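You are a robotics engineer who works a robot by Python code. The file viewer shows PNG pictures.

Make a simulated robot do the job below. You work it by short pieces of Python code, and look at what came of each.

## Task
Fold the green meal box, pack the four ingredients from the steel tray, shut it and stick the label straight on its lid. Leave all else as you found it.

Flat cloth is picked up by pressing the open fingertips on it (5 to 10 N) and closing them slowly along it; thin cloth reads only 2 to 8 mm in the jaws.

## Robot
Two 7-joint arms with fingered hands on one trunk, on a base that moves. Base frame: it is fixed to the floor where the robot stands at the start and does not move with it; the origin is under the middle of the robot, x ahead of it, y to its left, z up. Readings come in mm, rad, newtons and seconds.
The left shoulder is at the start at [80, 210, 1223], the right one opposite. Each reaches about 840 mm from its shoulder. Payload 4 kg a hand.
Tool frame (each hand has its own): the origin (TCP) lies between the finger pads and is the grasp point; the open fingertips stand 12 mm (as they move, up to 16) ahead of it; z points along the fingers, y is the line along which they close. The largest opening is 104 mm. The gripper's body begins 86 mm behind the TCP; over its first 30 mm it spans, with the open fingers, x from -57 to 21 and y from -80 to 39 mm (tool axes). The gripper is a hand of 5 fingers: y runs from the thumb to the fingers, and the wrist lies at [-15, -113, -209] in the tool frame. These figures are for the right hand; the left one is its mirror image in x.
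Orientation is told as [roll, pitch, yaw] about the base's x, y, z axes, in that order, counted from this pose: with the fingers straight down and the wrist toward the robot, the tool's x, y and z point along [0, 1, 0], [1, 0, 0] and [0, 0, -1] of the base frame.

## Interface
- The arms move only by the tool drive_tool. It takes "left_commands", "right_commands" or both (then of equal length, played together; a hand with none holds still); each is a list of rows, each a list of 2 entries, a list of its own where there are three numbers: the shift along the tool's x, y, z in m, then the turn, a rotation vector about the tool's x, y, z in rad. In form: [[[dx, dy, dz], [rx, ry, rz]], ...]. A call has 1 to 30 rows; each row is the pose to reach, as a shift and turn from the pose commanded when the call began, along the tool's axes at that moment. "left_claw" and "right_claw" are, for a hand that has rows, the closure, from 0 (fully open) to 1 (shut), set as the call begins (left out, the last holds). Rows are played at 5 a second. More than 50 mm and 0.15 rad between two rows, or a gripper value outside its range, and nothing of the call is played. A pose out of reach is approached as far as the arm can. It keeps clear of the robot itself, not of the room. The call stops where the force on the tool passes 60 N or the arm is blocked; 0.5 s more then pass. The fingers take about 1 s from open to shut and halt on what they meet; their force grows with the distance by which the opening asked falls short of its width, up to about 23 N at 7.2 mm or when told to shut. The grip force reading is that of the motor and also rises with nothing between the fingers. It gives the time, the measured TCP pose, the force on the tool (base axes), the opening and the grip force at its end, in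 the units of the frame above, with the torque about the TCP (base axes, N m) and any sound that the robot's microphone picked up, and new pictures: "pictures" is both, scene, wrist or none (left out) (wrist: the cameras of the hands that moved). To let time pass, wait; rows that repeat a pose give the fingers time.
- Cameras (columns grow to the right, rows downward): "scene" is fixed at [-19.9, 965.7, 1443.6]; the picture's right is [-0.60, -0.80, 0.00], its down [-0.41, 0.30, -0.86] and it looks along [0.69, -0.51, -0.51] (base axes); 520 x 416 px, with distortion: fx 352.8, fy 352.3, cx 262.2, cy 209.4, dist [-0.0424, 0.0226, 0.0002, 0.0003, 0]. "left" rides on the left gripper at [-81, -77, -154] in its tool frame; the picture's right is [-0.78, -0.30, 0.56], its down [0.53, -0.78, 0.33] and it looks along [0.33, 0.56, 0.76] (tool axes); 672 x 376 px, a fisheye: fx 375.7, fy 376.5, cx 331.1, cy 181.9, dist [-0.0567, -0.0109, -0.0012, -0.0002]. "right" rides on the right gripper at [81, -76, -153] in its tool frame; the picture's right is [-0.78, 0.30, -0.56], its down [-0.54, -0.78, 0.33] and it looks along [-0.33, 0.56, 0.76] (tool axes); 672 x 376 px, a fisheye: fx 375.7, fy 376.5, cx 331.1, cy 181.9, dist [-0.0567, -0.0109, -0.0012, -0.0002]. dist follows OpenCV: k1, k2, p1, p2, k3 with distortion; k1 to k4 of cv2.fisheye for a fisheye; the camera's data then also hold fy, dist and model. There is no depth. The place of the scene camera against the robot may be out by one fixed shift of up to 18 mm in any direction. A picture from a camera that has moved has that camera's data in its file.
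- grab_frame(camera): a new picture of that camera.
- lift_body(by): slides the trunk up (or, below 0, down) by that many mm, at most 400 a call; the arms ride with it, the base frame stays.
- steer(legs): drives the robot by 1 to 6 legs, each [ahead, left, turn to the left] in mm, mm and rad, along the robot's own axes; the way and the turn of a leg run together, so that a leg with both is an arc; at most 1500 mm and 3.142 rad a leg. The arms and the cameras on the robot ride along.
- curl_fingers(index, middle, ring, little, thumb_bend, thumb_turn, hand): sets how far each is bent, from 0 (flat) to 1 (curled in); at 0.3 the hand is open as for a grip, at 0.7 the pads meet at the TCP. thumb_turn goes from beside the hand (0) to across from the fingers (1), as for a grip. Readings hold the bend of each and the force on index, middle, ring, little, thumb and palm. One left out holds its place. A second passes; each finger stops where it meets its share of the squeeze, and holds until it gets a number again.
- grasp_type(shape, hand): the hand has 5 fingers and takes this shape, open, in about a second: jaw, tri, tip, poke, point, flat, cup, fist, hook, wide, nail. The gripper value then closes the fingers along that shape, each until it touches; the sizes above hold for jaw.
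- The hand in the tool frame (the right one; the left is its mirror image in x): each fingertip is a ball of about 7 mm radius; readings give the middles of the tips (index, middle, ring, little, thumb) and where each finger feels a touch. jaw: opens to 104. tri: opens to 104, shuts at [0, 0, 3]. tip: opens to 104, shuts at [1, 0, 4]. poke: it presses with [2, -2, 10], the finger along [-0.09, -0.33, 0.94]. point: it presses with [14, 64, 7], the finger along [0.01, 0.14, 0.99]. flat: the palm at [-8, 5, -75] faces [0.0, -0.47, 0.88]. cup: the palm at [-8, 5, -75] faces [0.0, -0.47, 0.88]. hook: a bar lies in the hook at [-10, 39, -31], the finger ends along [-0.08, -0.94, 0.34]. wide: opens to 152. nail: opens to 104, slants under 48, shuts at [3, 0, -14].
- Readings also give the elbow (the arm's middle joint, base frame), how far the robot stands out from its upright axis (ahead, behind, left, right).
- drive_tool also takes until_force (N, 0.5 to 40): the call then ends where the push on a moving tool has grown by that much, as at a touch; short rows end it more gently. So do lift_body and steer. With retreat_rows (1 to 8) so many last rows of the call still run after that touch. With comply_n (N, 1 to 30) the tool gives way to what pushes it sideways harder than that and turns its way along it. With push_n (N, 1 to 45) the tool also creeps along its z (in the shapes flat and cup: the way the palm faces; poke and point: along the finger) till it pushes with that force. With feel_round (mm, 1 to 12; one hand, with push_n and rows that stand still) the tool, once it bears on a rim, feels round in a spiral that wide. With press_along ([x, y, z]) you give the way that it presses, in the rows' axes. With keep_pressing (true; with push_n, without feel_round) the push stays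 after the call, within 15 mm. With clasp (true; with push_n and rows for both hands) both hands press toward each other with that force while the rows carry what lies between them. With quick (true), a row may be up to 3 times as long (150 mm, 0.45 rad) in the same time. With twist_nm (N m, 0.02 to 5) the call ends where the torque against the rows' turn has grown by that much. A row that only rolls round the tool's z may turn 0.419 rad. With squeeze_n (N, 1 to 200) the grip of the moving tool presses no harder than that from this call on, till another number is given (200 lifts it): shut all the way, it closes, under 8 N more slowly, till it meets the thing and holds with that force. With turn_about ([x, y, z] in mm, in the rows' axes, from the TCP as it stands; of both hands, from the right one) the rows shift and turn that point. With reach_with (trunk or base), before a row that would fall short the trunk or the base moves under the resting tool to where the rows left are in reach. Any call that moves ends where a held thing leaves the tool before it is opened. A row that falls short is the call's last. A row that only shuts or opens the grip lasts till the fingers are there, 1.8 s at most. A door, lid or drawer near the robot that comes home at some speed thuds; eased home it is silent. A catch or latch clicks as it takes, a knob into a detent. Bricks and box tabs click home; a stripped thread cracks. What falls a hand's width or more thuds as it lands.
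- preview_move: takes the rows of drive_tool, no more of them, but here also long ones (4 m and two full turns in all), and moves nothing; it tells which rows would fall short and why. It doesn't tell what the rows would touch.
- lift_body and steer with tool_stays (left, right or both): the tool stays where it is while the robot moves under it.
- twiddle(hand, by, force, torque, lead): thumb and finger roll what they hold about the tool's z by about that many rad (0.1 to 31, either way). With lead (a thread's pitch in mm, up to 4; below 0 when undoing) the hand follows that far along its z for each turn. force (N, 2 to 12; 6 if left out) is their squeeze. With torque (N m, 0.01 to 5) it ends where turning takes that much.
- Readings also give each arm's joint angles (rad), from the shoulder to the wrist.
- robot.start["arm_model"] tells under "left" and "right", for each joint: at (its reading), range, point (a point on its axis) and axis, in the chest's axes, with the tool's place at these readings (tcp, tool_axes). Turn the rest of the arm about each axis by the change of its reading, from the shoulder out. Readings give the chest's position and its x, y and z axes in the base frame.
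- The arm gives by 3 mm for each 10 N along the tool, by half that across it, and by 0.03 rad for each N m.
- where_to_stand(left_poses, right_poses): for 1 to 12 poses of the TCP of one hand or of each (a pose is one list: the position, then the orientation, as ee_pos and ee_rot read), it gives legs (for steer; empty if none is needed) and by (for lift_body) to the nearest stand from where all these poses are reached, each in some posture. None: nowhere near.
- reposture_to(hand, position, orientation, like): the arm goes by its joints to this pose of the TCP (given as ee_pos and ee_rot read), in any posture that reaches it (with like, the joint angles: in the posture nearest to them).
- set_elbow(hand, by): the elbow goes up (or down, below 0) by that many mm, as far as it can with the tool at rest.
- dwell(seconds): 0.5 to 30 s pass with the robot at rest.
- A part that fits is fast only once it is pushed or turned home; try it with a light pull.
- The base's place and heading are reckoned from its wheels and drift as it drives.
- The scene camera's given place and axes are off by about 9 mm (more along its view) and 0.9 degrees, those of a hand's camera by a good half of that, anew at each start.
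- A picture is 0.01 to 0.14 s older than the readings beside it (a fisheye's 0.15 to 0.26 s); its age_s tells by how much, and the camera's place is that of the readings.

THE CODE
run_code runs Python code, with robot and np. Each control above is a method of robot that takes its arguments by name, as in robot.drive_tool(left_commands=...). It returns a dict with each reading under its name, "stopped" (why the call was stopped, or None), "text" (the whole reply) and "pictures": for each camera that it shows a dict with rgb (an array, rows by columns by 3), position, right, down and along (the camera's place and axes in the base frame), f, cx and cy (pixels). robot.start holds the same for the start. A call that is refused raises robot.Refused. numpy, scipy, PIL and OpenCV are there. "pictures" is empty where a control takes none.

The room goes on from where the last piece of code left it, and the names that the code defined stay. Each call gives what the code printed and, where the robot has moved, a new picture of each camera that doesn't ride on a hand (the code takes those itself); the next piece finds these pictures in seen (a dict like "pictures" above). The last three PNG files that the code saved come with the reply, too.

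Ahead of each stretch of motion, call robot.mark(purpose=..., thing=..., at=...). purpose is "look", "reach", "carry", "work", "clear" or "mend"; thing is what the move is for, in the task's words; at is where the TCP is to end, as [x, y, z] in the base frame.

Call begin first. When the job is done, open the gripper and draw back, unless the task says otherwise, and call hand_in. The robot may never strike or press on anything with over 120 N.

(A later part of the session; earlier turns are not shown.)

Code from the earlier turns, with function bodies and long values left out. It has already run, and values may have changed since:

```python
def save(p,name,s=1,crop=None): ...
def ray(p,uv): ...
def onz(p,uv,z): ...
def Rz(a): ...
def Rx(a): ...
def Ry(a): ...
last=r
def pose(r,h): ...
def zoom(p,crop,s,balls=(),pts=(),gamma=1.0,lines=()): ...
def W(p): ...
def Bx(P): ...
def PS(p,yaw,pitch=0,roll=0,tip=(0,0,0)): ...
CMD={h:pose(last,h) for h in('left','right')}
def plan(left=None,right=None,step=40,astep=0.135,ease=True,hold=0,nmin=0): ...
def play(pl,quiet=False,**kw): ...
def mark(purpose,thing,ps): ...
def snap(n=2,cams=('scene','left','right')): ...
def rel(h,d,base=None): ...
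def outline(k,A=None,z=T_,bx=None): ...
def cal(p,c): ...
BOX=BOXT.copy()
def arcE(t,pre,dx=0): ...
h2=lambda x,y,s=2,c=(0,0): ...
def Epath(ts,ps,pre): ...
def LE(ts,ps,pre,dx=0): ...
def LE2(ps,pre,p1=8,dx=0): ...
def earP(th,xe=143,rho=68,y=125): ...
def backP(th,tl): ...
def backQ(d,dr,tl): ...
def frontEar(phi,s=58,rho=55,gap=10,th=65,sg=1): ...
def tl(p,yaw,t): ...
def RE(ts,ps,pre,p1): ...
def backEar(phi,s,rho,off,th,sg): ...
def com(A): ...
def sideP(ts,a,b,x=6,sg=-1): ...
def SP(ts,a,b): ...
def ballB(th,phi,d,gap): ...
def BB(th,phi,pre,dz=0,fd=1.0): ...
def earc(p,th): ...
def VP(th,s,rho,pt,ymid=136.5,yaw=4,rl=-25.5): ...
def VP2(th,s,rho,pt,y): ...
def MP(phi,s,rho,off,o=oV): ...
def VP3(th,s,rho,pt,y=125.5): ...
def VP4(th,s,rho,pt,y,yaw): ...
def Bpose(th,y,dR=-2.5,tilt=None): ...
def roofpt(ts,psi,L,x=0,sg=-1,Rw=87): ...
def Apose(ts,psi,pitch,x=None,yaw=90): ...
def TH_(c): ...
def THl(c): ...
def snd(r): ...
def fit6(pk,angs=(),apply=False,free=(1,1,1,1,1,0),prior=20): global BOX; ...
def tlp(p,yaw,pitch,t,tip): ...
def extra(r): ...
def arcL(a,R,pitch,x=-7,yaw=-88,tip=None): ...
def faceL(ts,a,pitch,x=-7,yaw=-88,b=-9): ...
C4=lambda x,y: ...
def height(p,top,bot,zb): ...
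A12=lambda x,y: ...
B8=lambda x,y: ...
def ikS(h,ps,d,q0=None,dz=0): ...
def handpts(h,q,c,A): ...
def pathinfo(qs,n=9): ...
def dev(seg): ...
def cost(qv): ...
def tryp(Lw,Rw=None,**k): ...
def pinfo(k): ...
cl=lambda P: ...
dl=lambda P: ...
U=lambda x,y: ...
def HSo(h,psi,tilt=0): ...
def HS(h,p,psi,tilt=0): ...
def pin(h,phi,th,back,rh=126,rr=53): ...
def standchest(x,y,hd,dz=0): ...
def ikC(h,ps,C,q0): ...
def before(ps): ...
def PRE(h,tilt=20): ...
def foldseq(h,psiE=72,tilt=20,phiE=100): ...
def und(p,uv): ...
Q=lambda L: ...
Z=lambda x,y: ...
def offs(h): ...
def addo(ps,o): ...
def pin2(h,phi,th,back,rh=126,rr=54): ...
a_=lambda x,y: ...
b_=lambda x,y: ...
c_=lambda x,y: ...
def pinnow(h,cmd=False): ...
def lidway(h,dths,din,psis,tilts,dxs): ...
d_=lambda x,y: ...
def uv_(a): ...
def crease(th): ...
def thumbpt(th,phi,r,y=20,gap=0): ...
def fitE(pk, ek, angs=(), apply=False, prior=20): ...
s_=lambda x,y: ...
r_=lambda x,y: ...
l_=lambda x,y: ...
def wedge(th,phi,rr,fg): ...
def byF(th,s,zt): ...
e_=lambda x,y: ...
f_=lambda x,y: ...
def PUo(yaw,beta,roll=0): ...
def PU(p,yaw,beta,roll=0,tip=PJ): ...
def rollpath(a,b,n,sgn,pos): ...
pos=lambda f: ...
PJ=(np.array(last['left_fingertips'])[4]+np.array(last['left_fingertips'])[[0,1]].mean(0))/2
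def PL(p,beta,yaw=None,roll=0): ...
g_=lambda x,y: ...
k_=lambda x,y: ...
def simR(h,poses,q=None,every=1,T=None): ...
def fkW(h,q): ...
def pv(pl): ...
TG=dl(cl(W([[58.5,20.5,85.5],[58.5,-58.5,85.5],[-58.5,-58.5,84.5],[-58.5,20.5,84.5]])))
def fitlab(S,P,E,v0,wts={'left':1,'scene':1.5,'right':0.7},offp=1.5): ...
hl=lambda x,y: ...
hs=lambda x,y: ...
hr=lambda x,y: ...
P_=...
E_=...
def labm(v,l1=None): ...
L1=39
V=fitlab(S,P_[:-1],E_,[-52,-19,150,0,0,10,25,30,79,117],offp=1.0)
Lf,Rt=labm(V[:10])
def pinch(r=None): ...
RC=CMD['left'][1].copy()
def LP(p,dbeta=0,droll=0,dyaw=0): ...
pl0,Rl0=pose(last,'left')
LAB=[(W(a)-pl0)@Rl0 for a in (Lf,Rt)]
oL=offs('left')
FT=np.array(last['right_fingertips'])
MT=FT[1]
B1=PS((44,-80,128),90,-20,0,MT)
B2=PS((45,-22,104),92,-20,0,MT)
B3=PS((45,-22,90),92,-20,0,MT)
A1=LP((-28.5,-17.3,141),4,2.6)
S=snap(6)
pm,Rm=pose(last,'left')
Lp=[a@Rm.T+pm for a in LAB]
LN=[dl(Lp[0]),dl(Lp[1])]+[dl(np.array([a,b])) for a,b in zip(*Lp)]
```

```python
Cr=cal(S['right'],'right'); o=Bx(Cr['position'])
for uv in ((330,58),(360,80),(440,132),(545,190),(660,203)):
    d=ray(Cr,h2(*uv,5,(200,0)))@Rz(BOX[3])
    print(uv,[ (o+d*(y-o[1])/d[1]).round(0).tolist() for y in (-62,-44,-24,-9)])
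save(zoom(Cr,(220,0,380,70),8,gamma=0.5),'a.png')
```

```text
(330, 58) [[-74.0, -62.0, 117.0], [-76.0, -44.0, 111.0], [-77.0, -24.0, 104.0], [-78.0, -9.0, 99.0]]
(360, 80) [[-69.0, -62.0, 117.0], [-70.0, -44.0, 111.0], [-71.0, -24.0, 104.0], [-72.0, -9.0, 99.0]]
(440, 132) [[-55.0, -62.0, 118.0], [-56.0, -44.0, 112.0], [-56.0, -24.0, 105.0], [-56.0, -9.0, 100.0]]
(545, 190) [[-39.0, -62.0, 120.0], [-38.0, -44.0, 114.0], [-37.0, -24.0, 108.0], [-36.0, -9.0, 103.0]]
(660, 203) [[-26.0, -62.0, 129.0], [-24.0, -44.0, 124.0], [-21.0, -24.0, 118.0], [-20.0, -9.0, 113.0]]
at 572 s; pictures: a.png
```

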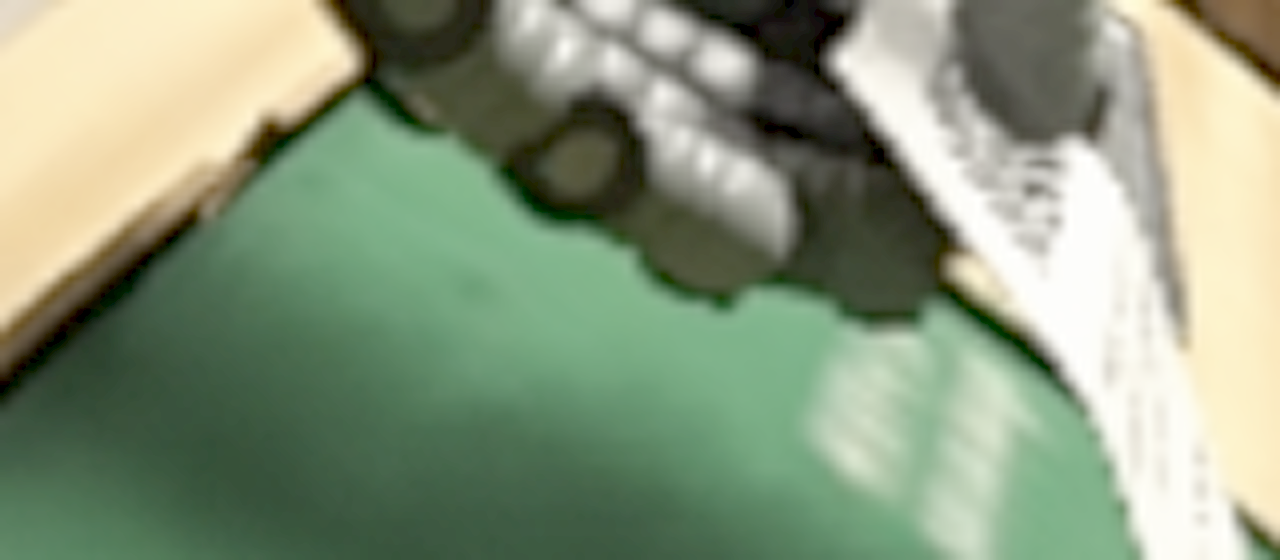

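```python
A2a=rel('left',(0,0,-4)); A2=rel('left',(-3,0,-20))
B2=PS((45,-21,112),92,-20,0,MT)
mark('carry','label',A2)
r=play(plan(left=[A2a,A2],right=[PS((45,-45,124),91,-20,0,MT),B2],step=7),until_force=4)
print('pinch',pinch().round(1))
S=snap(6)
save(zoom(cal(S['left'],'left'),(200,0,600,340),3,lines=[TG,outline('lid')]),'a.png')
save(zoom(cal(S['scene'],'scene'),(300,125,390,200),12,lines=[TG]),'b.png')
save(zoom(cal(S['right'],'right'),(200,0,450,180),5,lines=[TG]),'c.png')
```

```text
t 574.9 stopped None []
  left tcp [-36.5 -14.9 120.5] ypr [-177.3   64.7   -7.5] err [-1.6  2.3 -1.5] F [ 0.4  0.5 -0.3] open 0.0 ff [5.6, 3.1, 0.1, 0.0, 9.1, 0.0]
     tips [[-35.8, -8.8, 115.4], [-31.8, -23.9, 113.2], [-33.7, -44.0, 110.3], [-47.4, -60.1, 106.2], [-32.5, -13.7, 124.8]] q [-0.138, 0.735, -1.025, 1.578, 0.133, -1.92, -1.806] elbow [-217.  210.  190.]
   touches left [(0, [-34.6, -8.3, 119.4], 'off', [1.2, 0.5, 4.1]), (1, [-32.2, -25.1, 117.9], 'off', [-0.3, -1.2, 4.7]), (4, [-33.7, -14.2, 119.9], 'off', [-1.2, -0.5, -4.8])]
  right tcp [  38.7 -112.7   58. ] ypr [ 92.2 -19.7  -0.1] err [0.9 1.5 0.1] F [ 0.  -0.2 -0.2] open 96.4 ff [0.0, 0.1, 0.0, 0.0, 0.0, 0.0]
     tips [[24.7, -30.8, 113.8], [45.6, -19.2, 111.7], [68.2, -27.5, 114.0], [91.2, -52.6, 116.8], [-2.3, -75.4, 120.8]] q [0.009, 0.864, 0.321, 0.688, 0.712, -1.817, -1.798] elbow [-231. -199.  210.]
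pinch [-33.1 -15.  119.5]
at 575 s; pictures: scene, a.png, b.png, c.png
```

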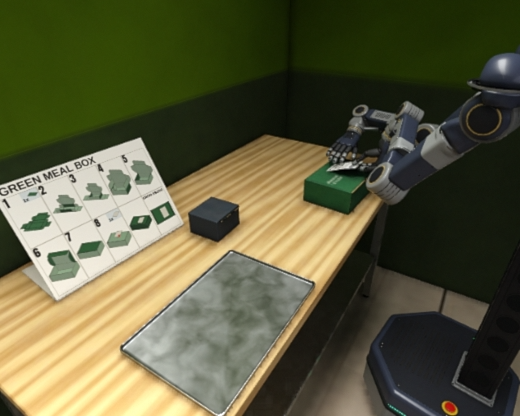

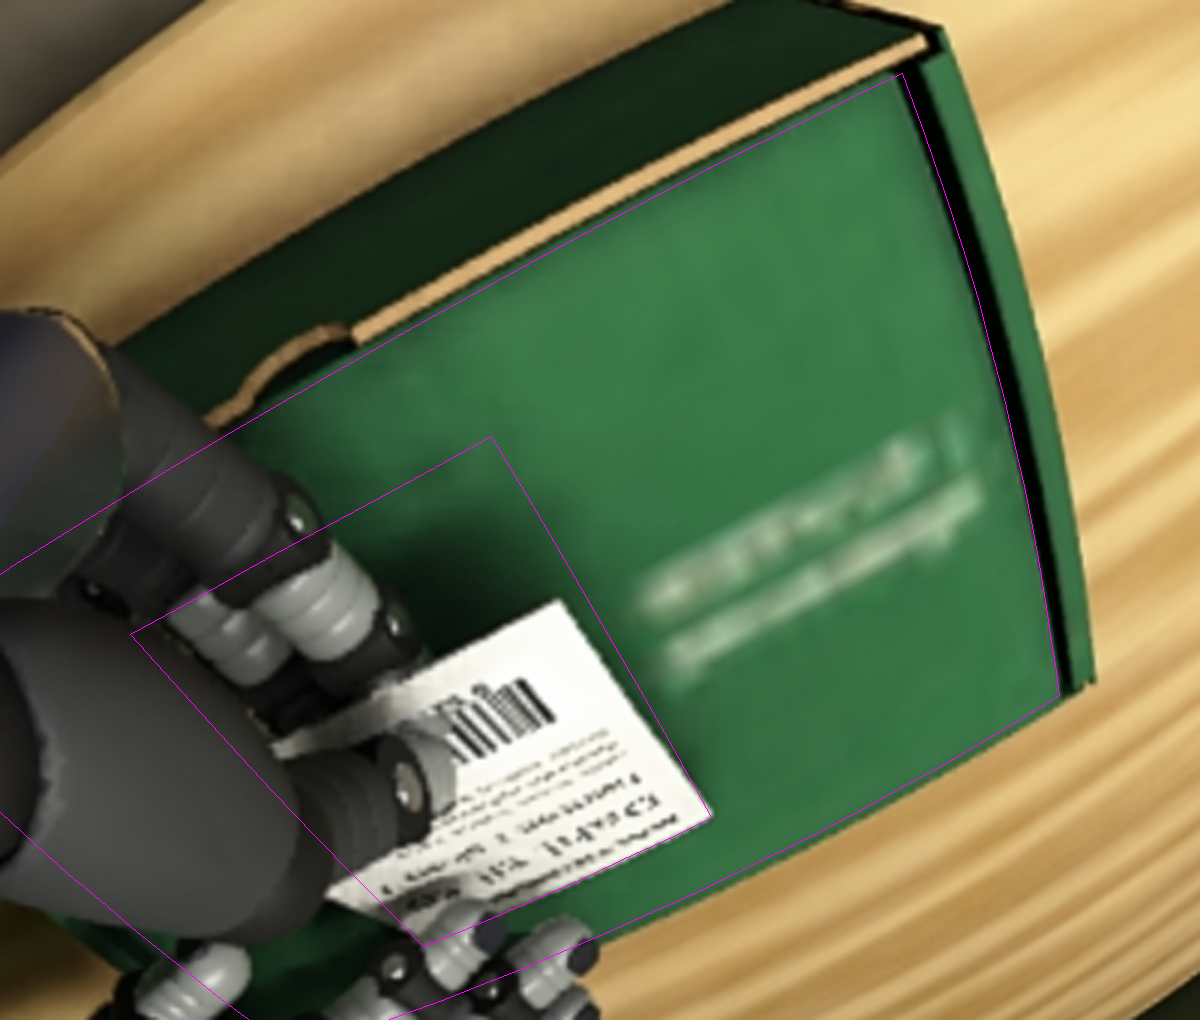

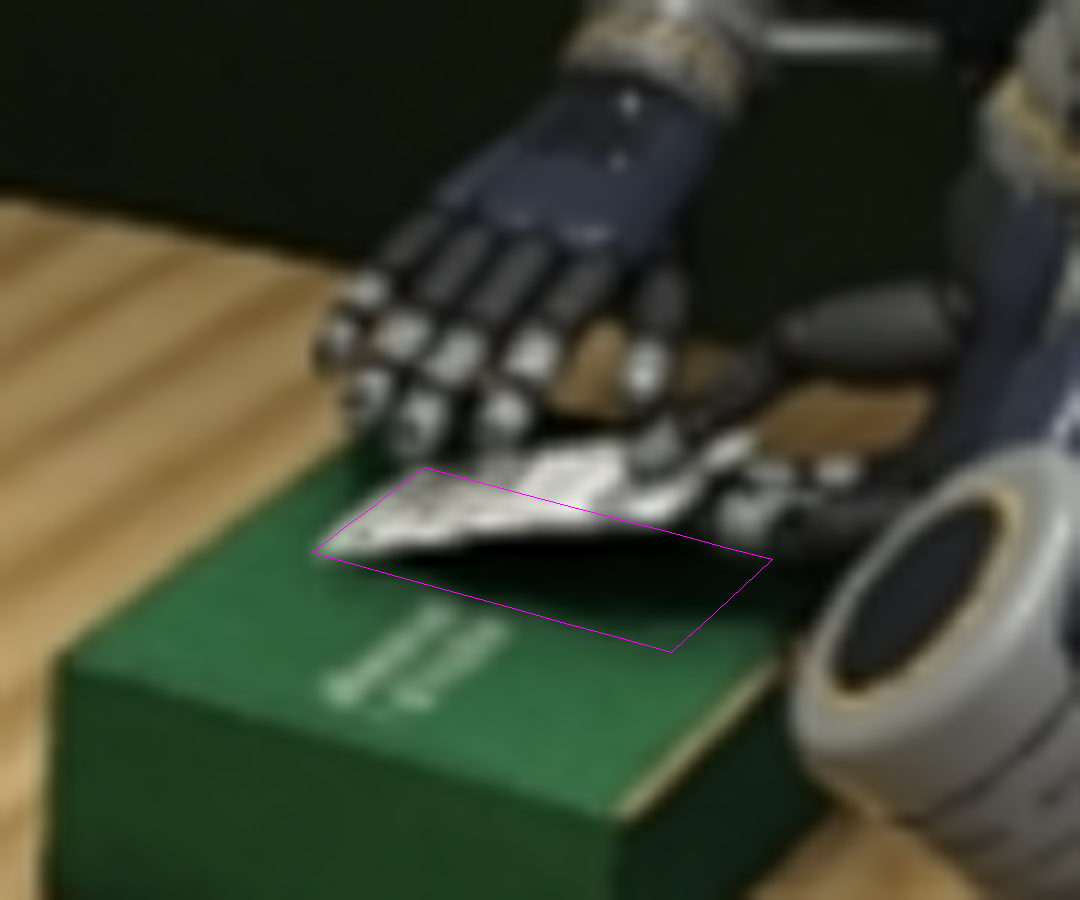

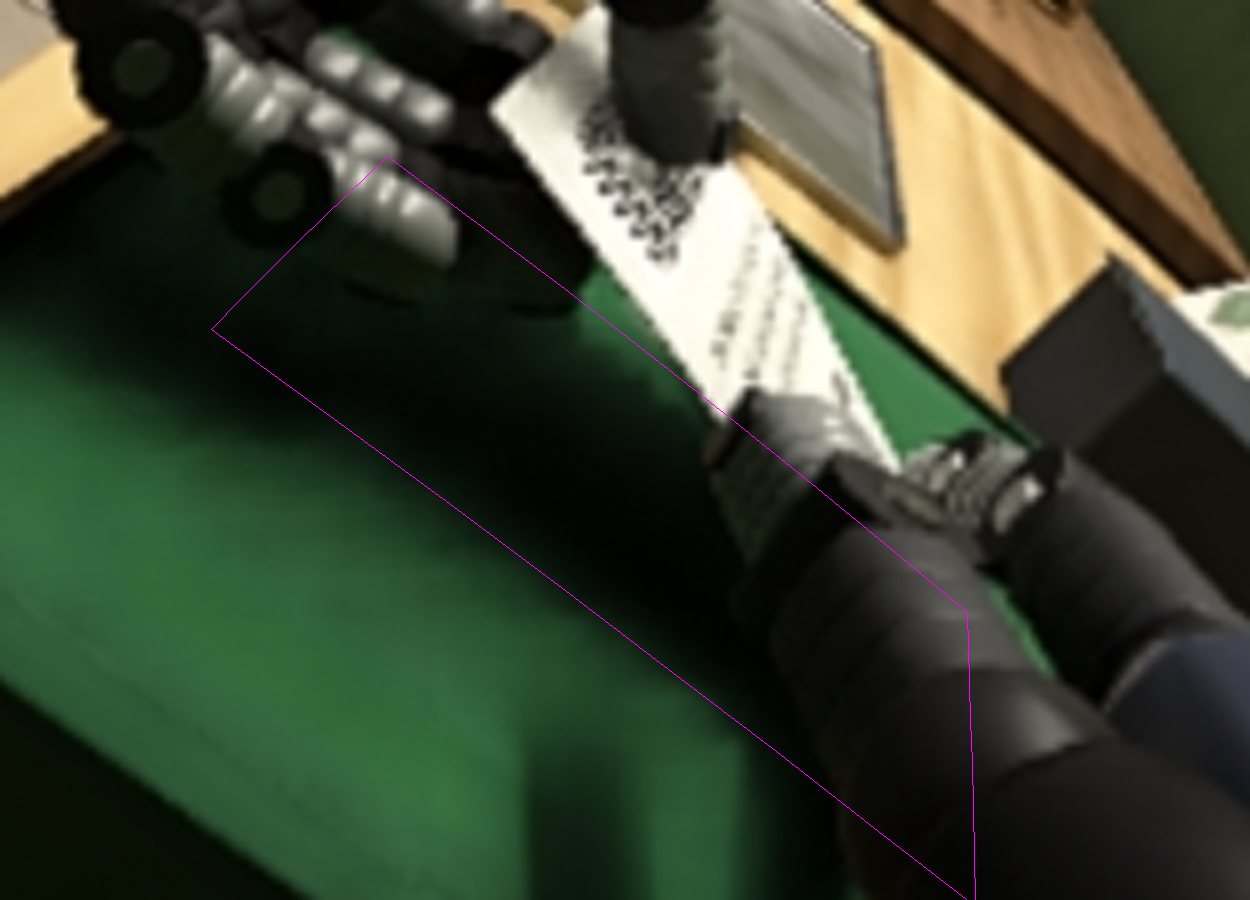

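```python
Bs=[PS((46,-20,z),92,-20,0,MT) for z in (107,102,98,95,93,91.5,90,89,88,87,86,85,84)]
As=[rel('left',(dx,0,dz)) for dx,dz in ((0,0),(0.5,0),(1.5,-0.5),(2.5,-1),(3.3,-1.3),(4,-1.5))]; As+= [As[-1]]*(len(Bs)-len(As))
mark('work','label',Bs[7])
r=play({'left':As,'right':Bs},until_force=5)
print('pinch',pinch().round(1))
S=snap(6)
save(zoom(cal(S['left'],'left'),(200,36,600,376),3,lines=[TG,outline('lid')]),'a.png')
save(zoom(cal(S['scene'],'scene'),(300,125,390,200),12,lines=[TG]),'b.png')
save(zoom(cal(S['right'],'right'),(200,0,450,180),5,lines=[TG]),'c.png')
```

```text
t 578.4 stopped stopped in row 13 (right hand): the force on the tool changed by as much as was asked; the commanded pose now lies on the row's line, as far along as the tool got []
  left tcp [-32.1 -17.1 120. ] ypr [-177.3   64.7   -7.4] err [0. 0. 0.] F [-0.1 -0.6  0.3] open 0.0 ff [5.9, 3.2, 0.1, 0.0, 9.0, 0.0]
     tips [[-31.4, -11.0, 114.9], [-27.5, -26.0, 112.7], [-29.3, -46.2, 109.8], [-43.0, -62.2, 105.7], [-28.1, -15.8, 124.3]] q [-0.136, 0.74, -1.019, 1.559, 0.136, -1.902, -1.813] elbow [-215.  210.  191.]
   touches left [(0, [-30.5, -11.6, 119.0], 'off', [0.9, -0.6, 4.1]), (1, [-26.7, -27.4, 117.6], 'off', [0.8, -1.4, 4.9]), (4, [-28.8, -16.3, 119.7], 'off', [-0.7, -0.5, -4.5])]
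  right tcp [  38.3 -112.7   35. ] ypr [ 92.2 -20.8  -0.4] err [-0.1 -0.2  1.6] F [-0.7  0.8  5.9] open 96.4 ff [2.3, 2.6, 1.0, 0.0, 0.1, 0.1]
     tips [[23.3, -32.8, 90.6], [45.0, -20.2, 90.5], [68.0, -29.8, 91.0], [90.6, -53.8, 95.2], [-2.9, -76.5, 98.3]] q [0.03, 0.867, 0.319, 0.593, 0.714, -1.766, -1.869] elbow [-230. -202.  210.]
   touches right [(0, [23.3, -32.2, 84.8], 'off', [0.0, 0.6, -5.8]), (1, [44.8, -19.9, 85.3], 'off', [-0.2, 0.4, -5.2]), (2, [68.6, -29.8, 84.5], 'off', [0.6, 0.0, -6.5])]
pinch [-28.8 -17.2 119. ]
at 578 s; pictures: scene, a.png, b.png, c.png
```

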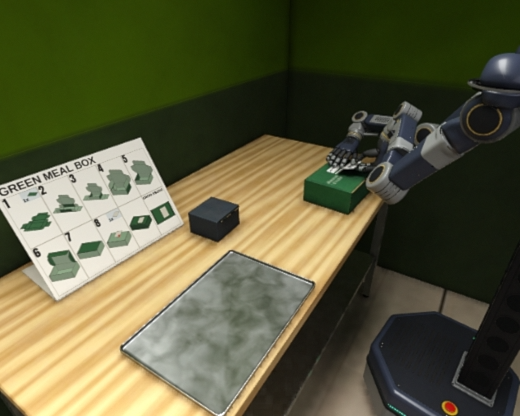

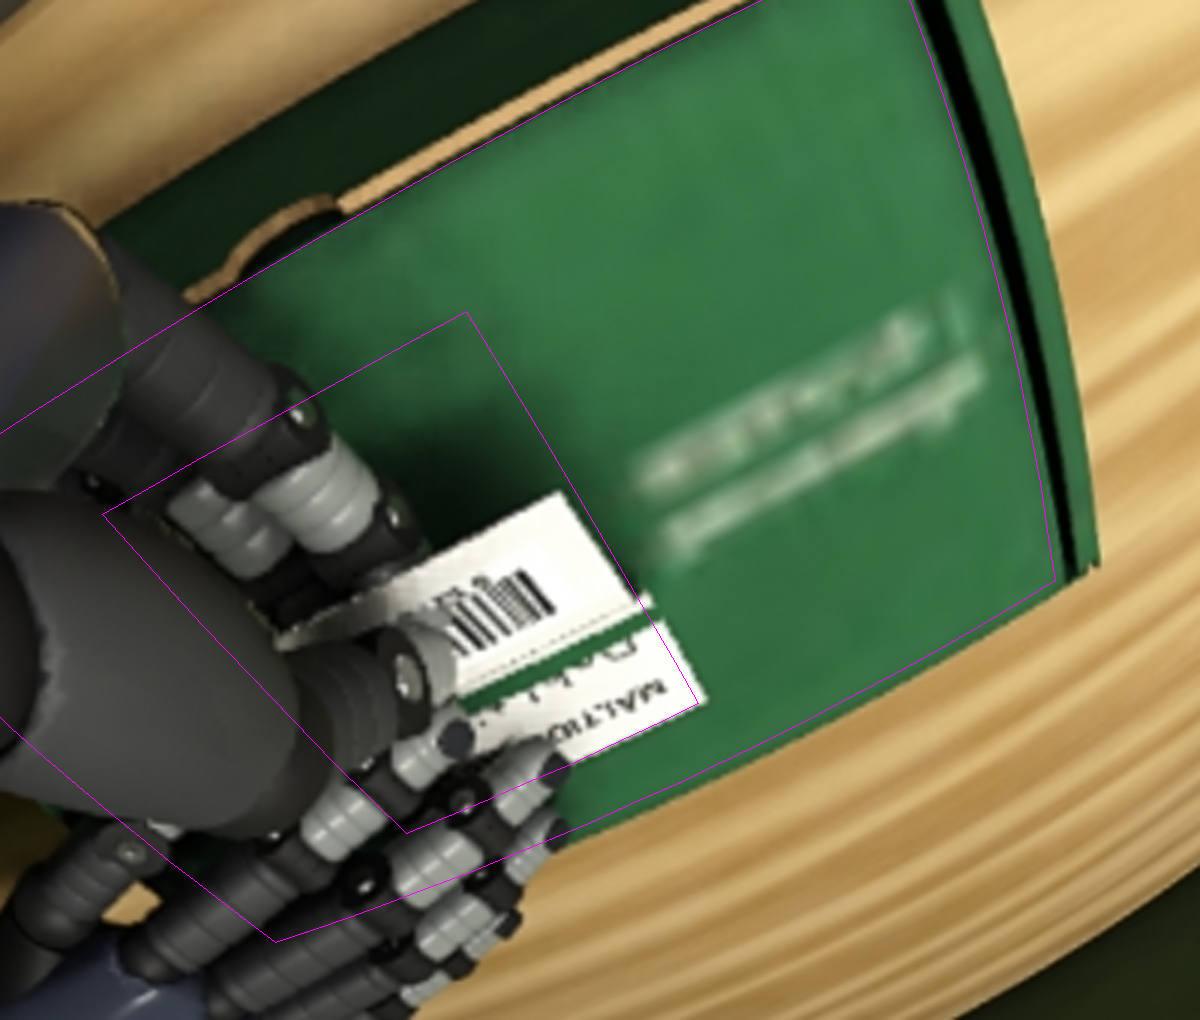

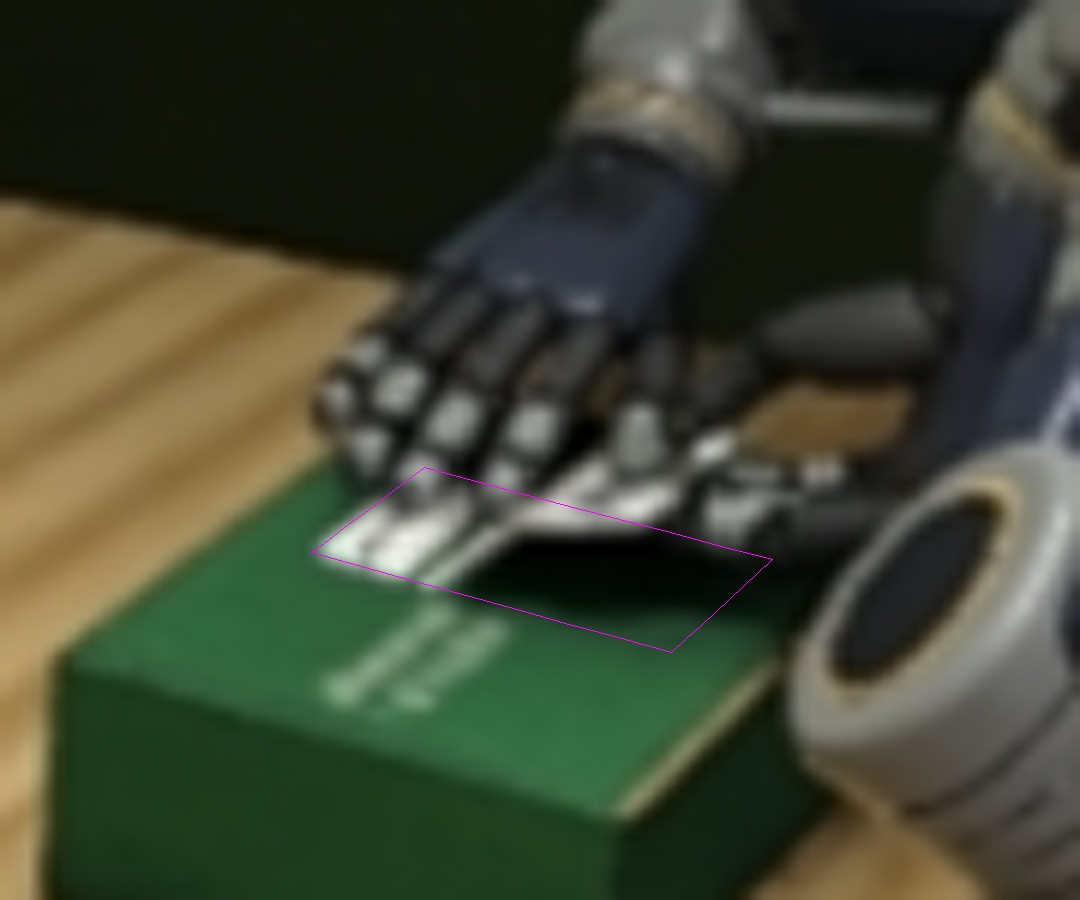

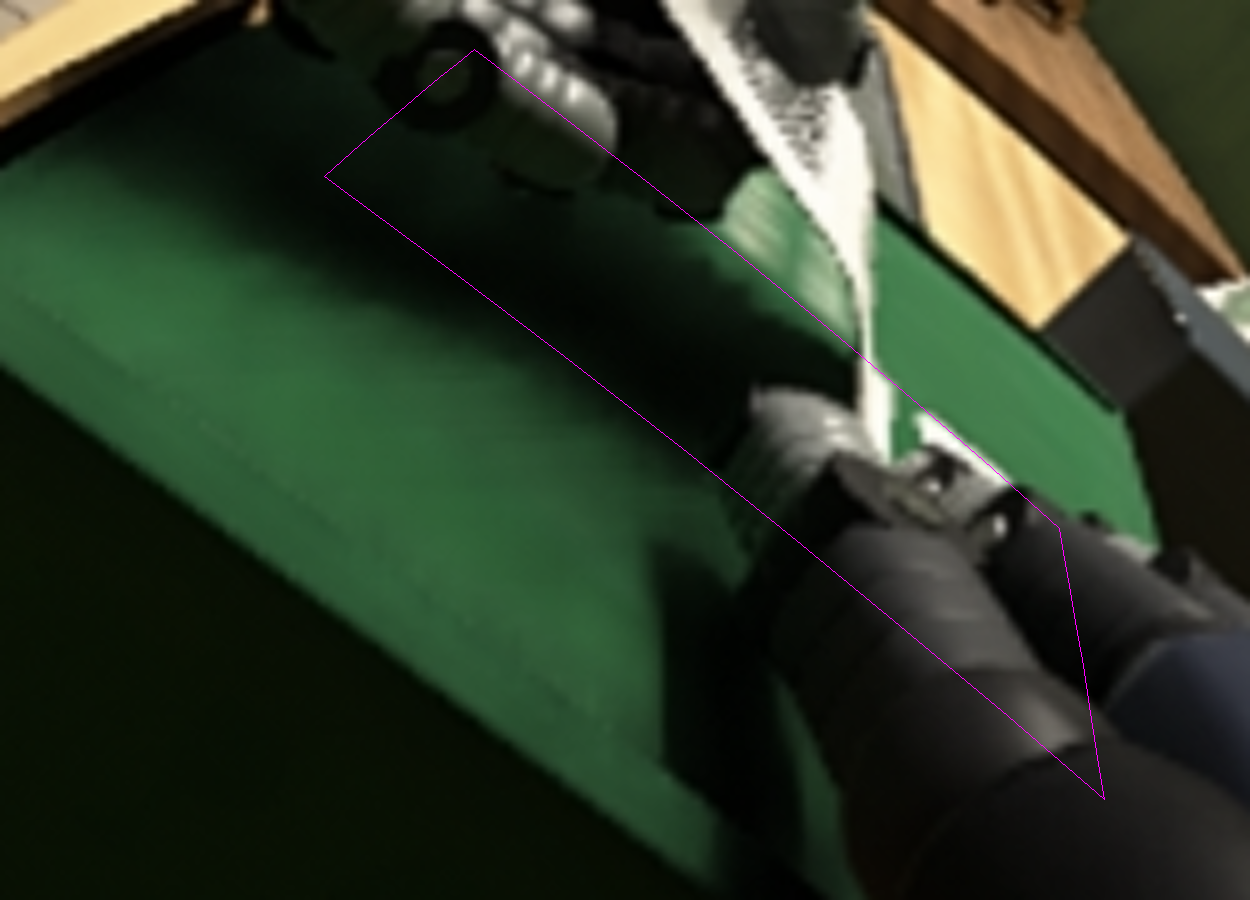

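```python
print(offs('right'),offs('left'))
Ls=[rel('left',d) for d in ((0,0,0.5),(0,0,1.5),(0,0,2.5),(-2,0,3),(-7,0,3.5),(-14,0,4),(-22,0,5),(-30,0,6),(-36,0,7))]
Rs=[rel('right',(0,0,-d)) for d in (1,2,3)]; Rs+=[Rs[-1]]*(len(Ls)-3)
mark('clear','label',Ls[-1])
r=play({'left':Ls,'right':Rs},left_claw=0.86)
print('pinch',pinch().round(1))
S=snap(6)
save(zoom(cal(S['left'],'left'),(200,36,600,376),3,lines=[TG,outline('lid')]),'a.png')
save(zoom(cal(S['scene'],'scene'),(300,125,390,200),12,lines=[TG]),'b.png')
save(zoom(cal(S['right'],'right'),(200,0,450,180),5,lines=[TG]),'c.png')
```

```text
[ 0.05  0.17 -1.62] [0. 0. 0.]
t 581.5 stopped None []
  left tcp [-70.2 -15.3 125.5] ypr [-177.3   64.9   -7.4] err [-2.   1.8 -1.5] F [ 0.   0.1 -1.1] open 14.4 ff [0.1, 0.6, 0.0, 0.0, 0.0, 0.1]
     tips [[-74.2, -8.6, 112.0], [-71.5, -26.3, 111.1], [-71.1, -43.5, 110.0], [-81.0, -60.7, 112.9], [-61.5, -14.5, 137.8]] q [-0.161, 0.7, -1.045, 1.658, 0.112, -1.99, -1.756] elbow [-227.  208.  188.]
   touches left [(1, [-68.5, -25.6, 116.2], 'off', [3.0, 0.7, 5.1])]
  right tcp [  38.8 -113.6   32.6] ypr [ 92.5 -21.2  -0.6] err [ 0.4 -1.1  2.2] F [-1.7  0.9  7.1] open 0.0 ff [3.0, 4.2, 0.2, 0.1, 0.0, 0.0]
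     tips [[22.6, -33.0, 90.1], [45.7, -22.3, 89.9], [67.1, -31.4, 91.6], [90.7, -55.0, 93.4], [-2.7, -78.1, 96.0]] q [0.037, 0.876, 0.319, 0.564, 0.716, -1.761, -1.888] elbow [-229. -202.  212.]
   touches right [(0, [22.9, -34.1, 85.2], 'off', [0.3, -1.1, -4.8]), (1, [46.0, -21.9, 84.4], 'off', [0.2, 0.4, -5.5])]
pinch [-66.8 -15.4 124.5]
at 581 s; pictures: scene, a.png, b.png, c.png
```

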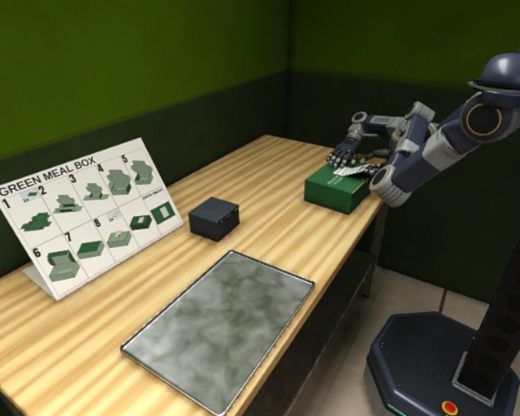

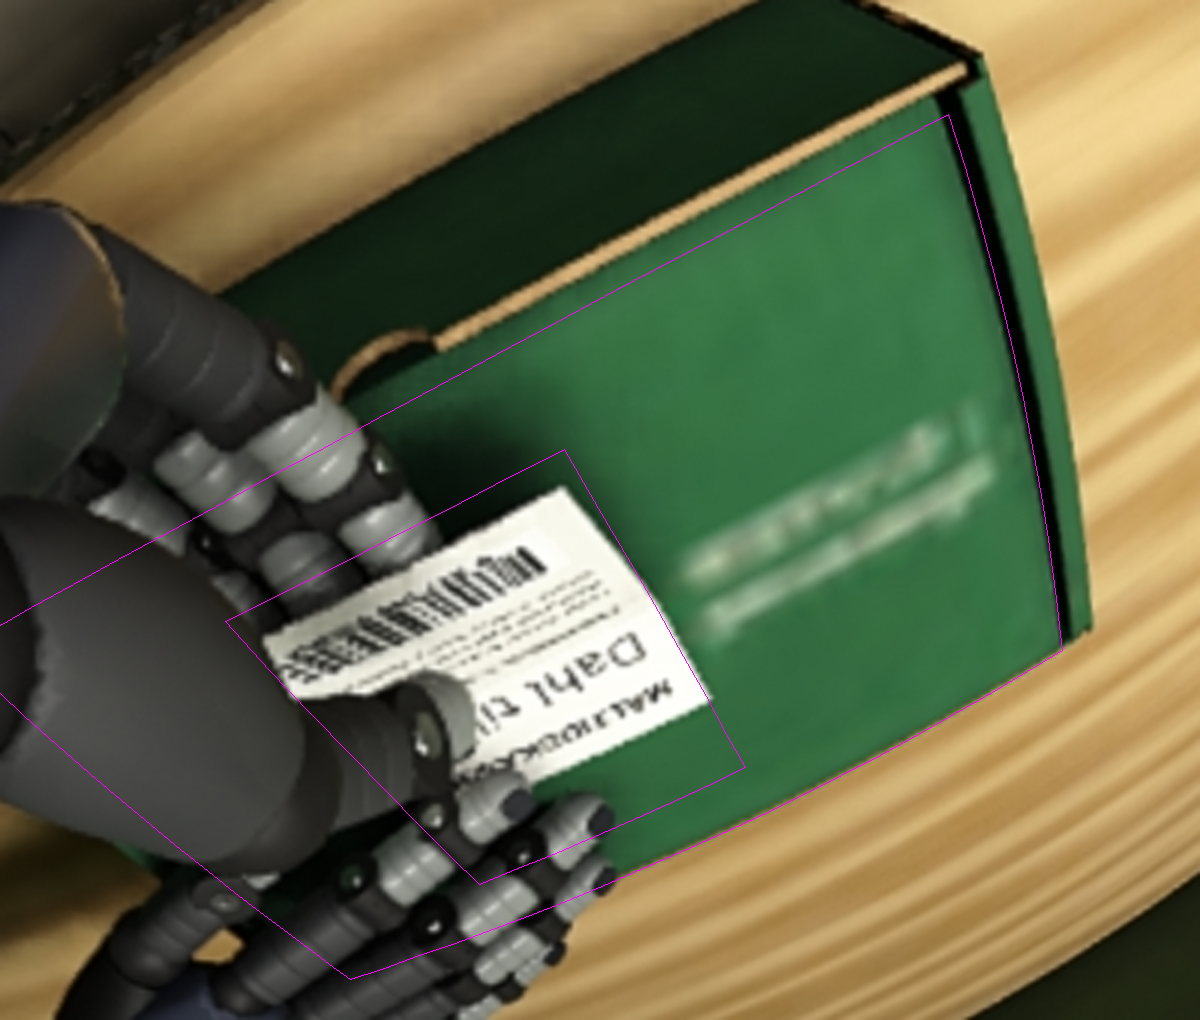

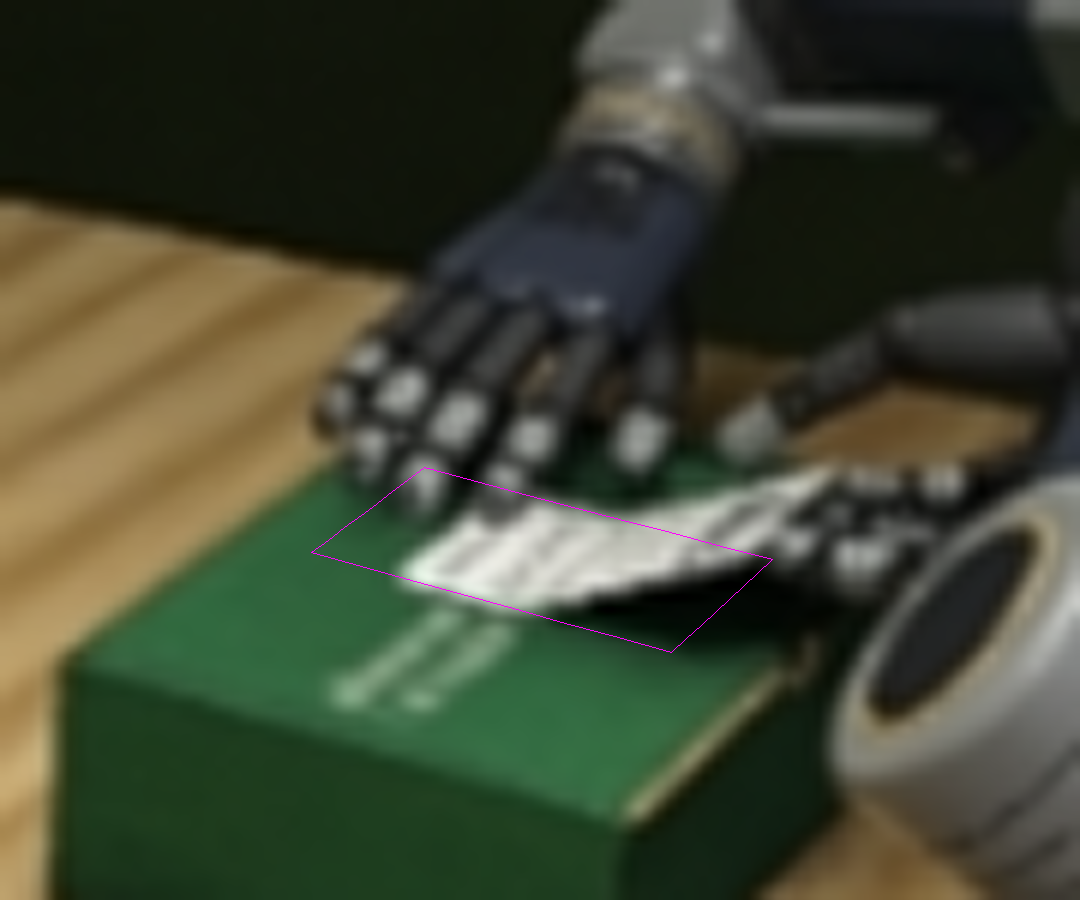

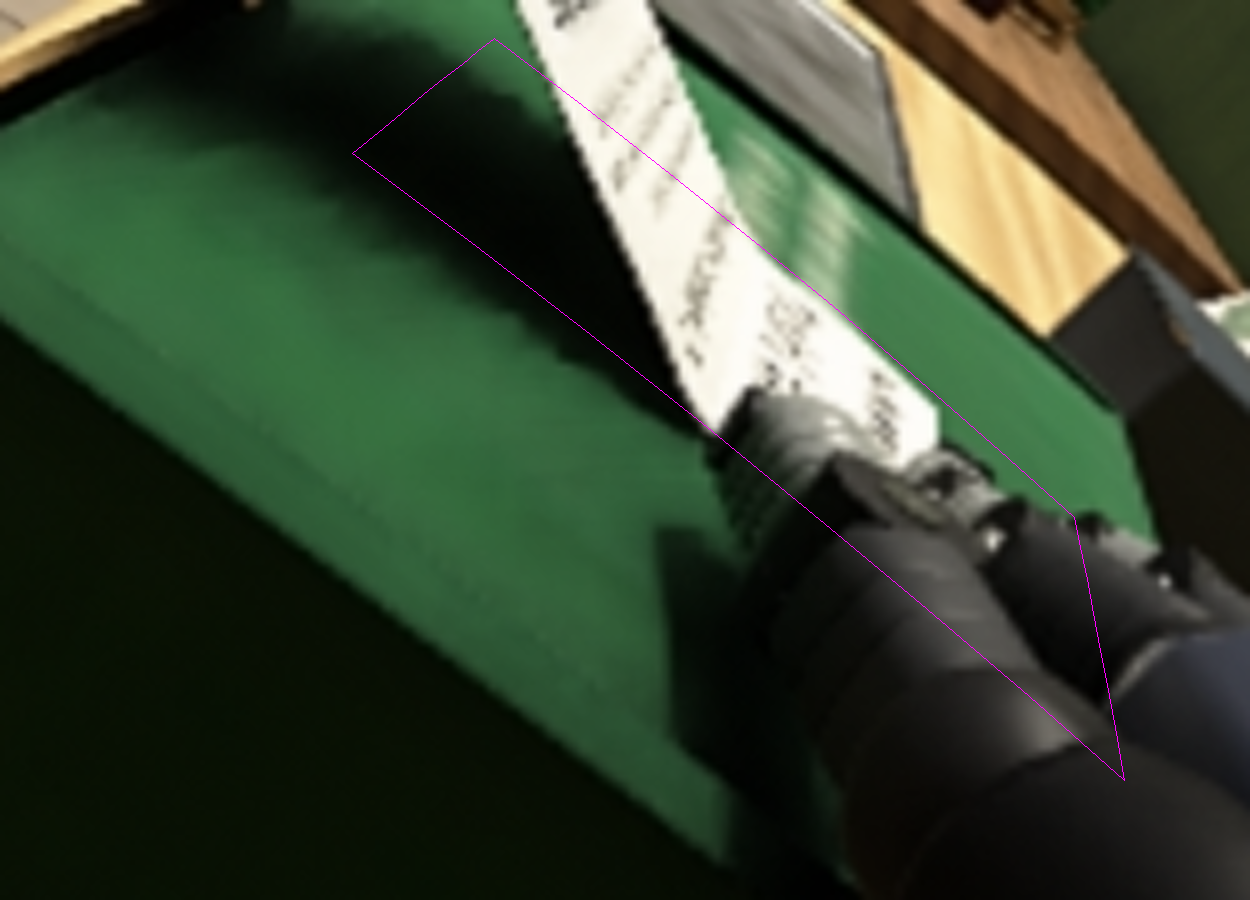

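```python
S=snap(8)
save(zoom(S['left'],(440,30,600,270),5,gamma=0.8),'a.png')
save(zoom(S['left'],(270,170,470,320),6),'b.png')
save(zoom(S['scene'],(300,125,390,220),11),'c.png')
print(r['text'])
```

```text
time_s: 581.5
left_ee_pos: [648.5, -16.8, 925.7]
left_ee_rot: [-0.13, 1.132, -2.801]
left_force: [0.0, 0.1, -1.1]
left_wrist_torque: [0.03, -0.02, 0.01]
left_opening: 14.4
left_grasp_force: 0.1
left_shape: jaw
left_bend: [0.64, 0.65, 0.64, 0.64, 0.65, 1.0]
left_finger forces: [0.1, 0.6, 0.0, 0.0, 0.0, 0.1]
left_fingertips: [[-6.5, 13.8, 3.2], [11.4, 13.8, 3.0], [28.5, 15.0, 0.8], [43.6, 16.9, -12.1], [0.0, -14.8, 2.7]]
left_touch: [-, [10.9, 7.9, 3.6], -, -, -]
left_joint angles: [-0.161, 0.7, -1.045, 1.658, 0.112, -1.99, -1.756]
left_elbow: [434.2, 151.3, 987.7]
right_ee_pos: [781.3, -79.4, 832.8]
right_ee_rot: [-0.011, -0.37, 1.908]
right_force: [-1.9, 0.4, 7.1]
right_wrist_torque: [0.63, 0.05, 0.25]
right_opening: 0.0
right_grasp_force: 0.0
right_shape: flat
right_bend: [0.0, 0.0, 0.0, 0.0, 0.7, 0.0]
right_finger forces: [3.0, 4.2, 0.2, 0.1, 0.0, 0.0]
right_fingertips: [[12.4, 96.6, -24.3], [-11.1, 105.5, -20.4], [-32.1, 96.8, -25.4], [-54.8, 74.5, -35.7], [39.5, 57.7, -46.1]]
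right_touch: [[12.2, 93.8, -20.2], [-11.3, 103.9, -15.1], -, -, -]
right_joint angles: [0.037, 0.876, 0.319, 0.564, 0.716, -1.761, -1.888]
right_elbow: [550.3, -241.5, 1011.7]
left joints allow a turn about the tool's z of: [0.0, -1.92]
right joints allow a turn about the tool's z of: [2.269, -0.349]
trunk travel left (down, up): [-596.0, 244.0]
robot x, y, heading: [214.9, -99.5, 0.212]
stands out: [638.0, 270.0, 283.0, 330.0]
chest position: [218.2, -97.7, 1220.8]
chest axes: [[0.9779, 0.209, -0.0019], [-0.209, 0.9779, 0.0005], [0.002, -0.0001, 1.0]]
at 581 s; pictures: a.png, b.png, c.png
```

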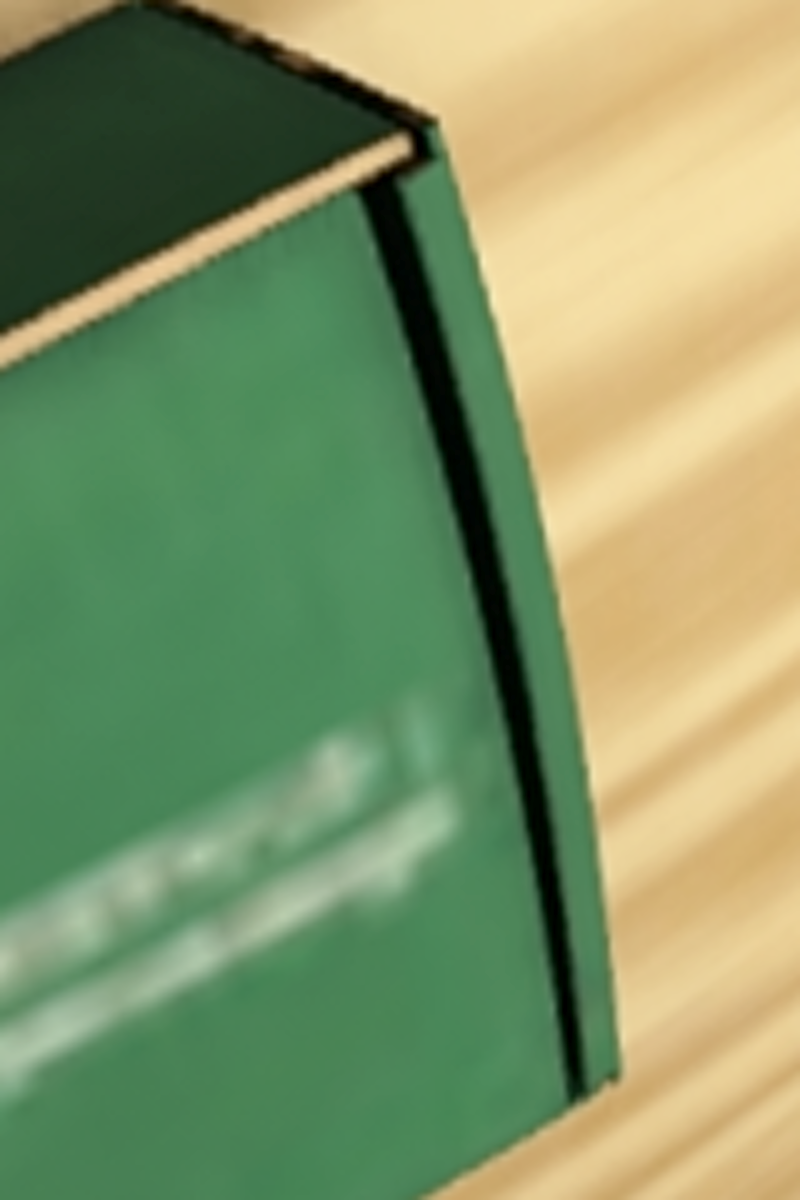

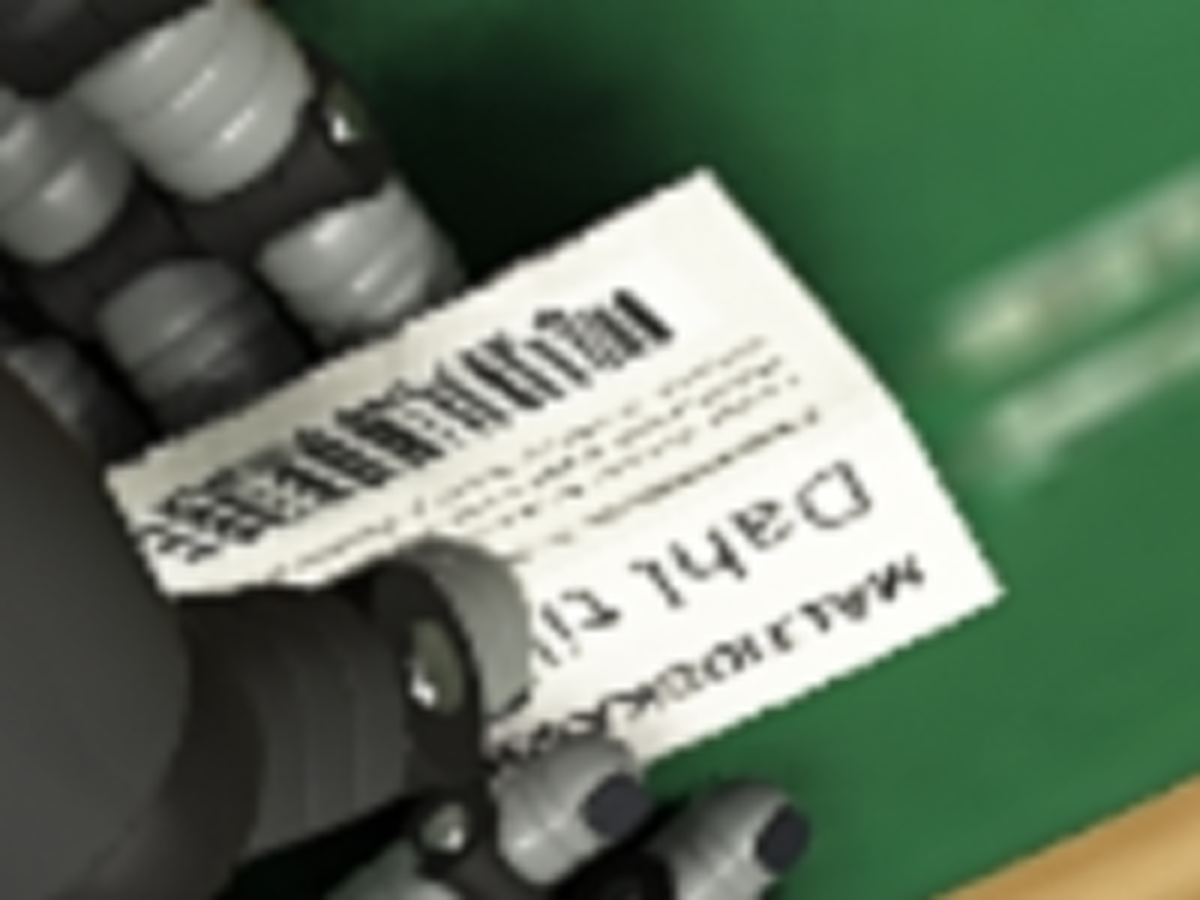

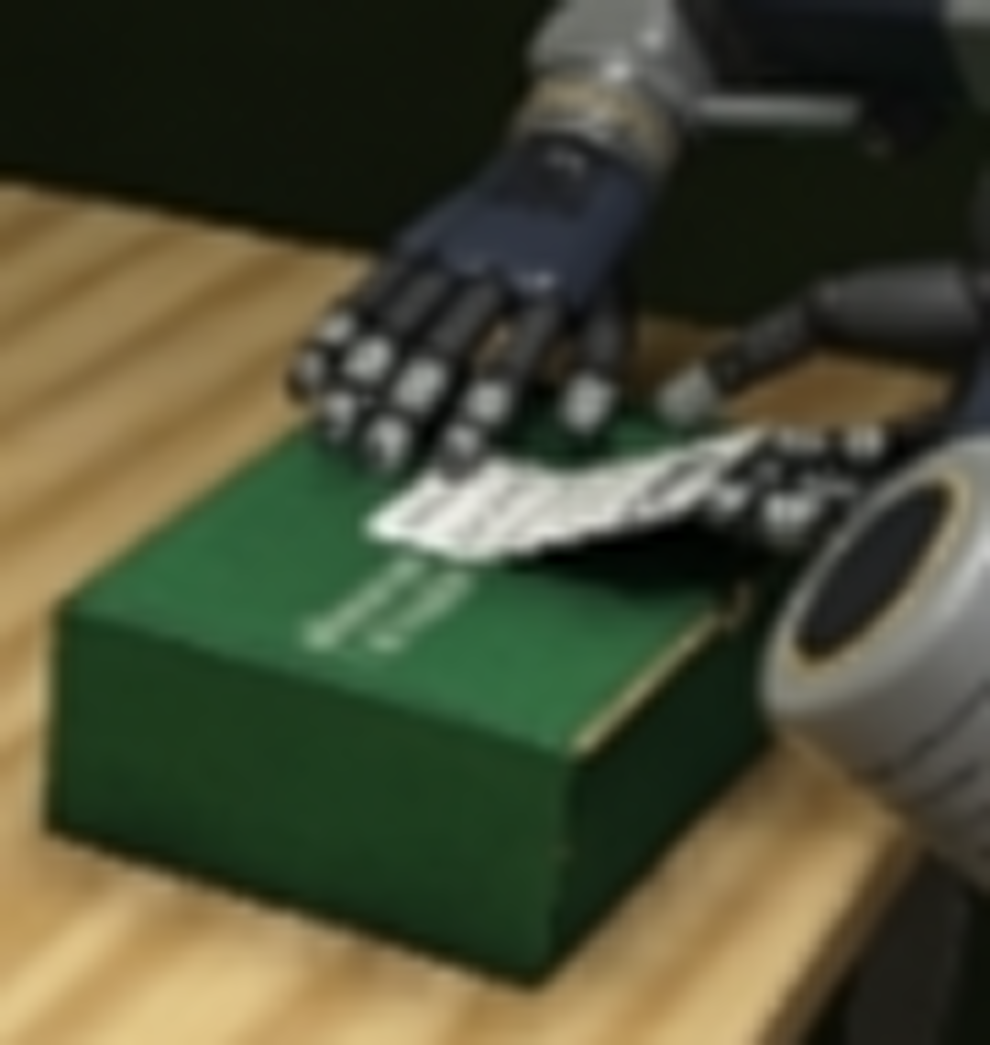

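```python
Cl=cal(S['left'],'left')
ha=lambda x,y:h2(x,y,5,(440,30)); hb=lambda x,y:h2(x,y,6,(270,170))
for n,uv,z in (('side FL top outer',ha(440,120),85),('side BL top outer',ha(621,1078),85),('lid BL',ha(568,1104),85),('lid FL(vis)',ha(357,190),85),('front top L',ha(412,135),85),('front top',ha(0,338),85),('lid back edge',ha(420,1196),85),
    ('lab fl',hb(1006,592),85),('lab far',hb(650,762),85),('lab hinge',hb(902,408),85.5)):
    print(n,Bx(onz(Cl,uv,BOX[2]+z)).round(1))
for z in (112,116,120): print(z,'nl',Bx(onz(Cl,hb(708,167),BOX[2]+z)).round(1),'n',Bx(onz(Cl,hb(105,470),BOX[2]+z)).round(1))
full=zoom(Cl,(0,0,672,376),2,lines=[outline('lid'),outline('front'),outline('topL')],gamma=0.7); save(full,'a.png')
save(zoom(cal(S['right'],'right'),(0,0,672,376),2,lines=[outline('lid'),outline('front'),outline('topR'),outline('sideR')],gamma=0.6),'b.png')
```

```text
side FL top outer [-91.9 128.6  85. ]
side BL top outer [ 83.  127.8  85. ]
lid BL [ 80.9 116.4  85. ]
lid FL(vis) [-88.8 114.9  85. ]
front top L [-91.8 124.2  85. ]
front top [-93.   68.8  85. ]
lid back edge [81.9 85.7 85. ]
lab fl [27.  21.8 85. ]
lab far [ 27.7 -27.   85. ]
lab hinge [-9.9 21.7 85.5]
112 nl [-71.2  20.3 112. ] n [-71.1 -39.8 112. ]
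116 nl [-74.2  20.8 116. ] n [-74.1 -37.7 116. ]
120 nl [-77.2  21.3 120. ] n [-77.1 -35.6 120. ]
at 581 s; pictures: a.png, b.png
```

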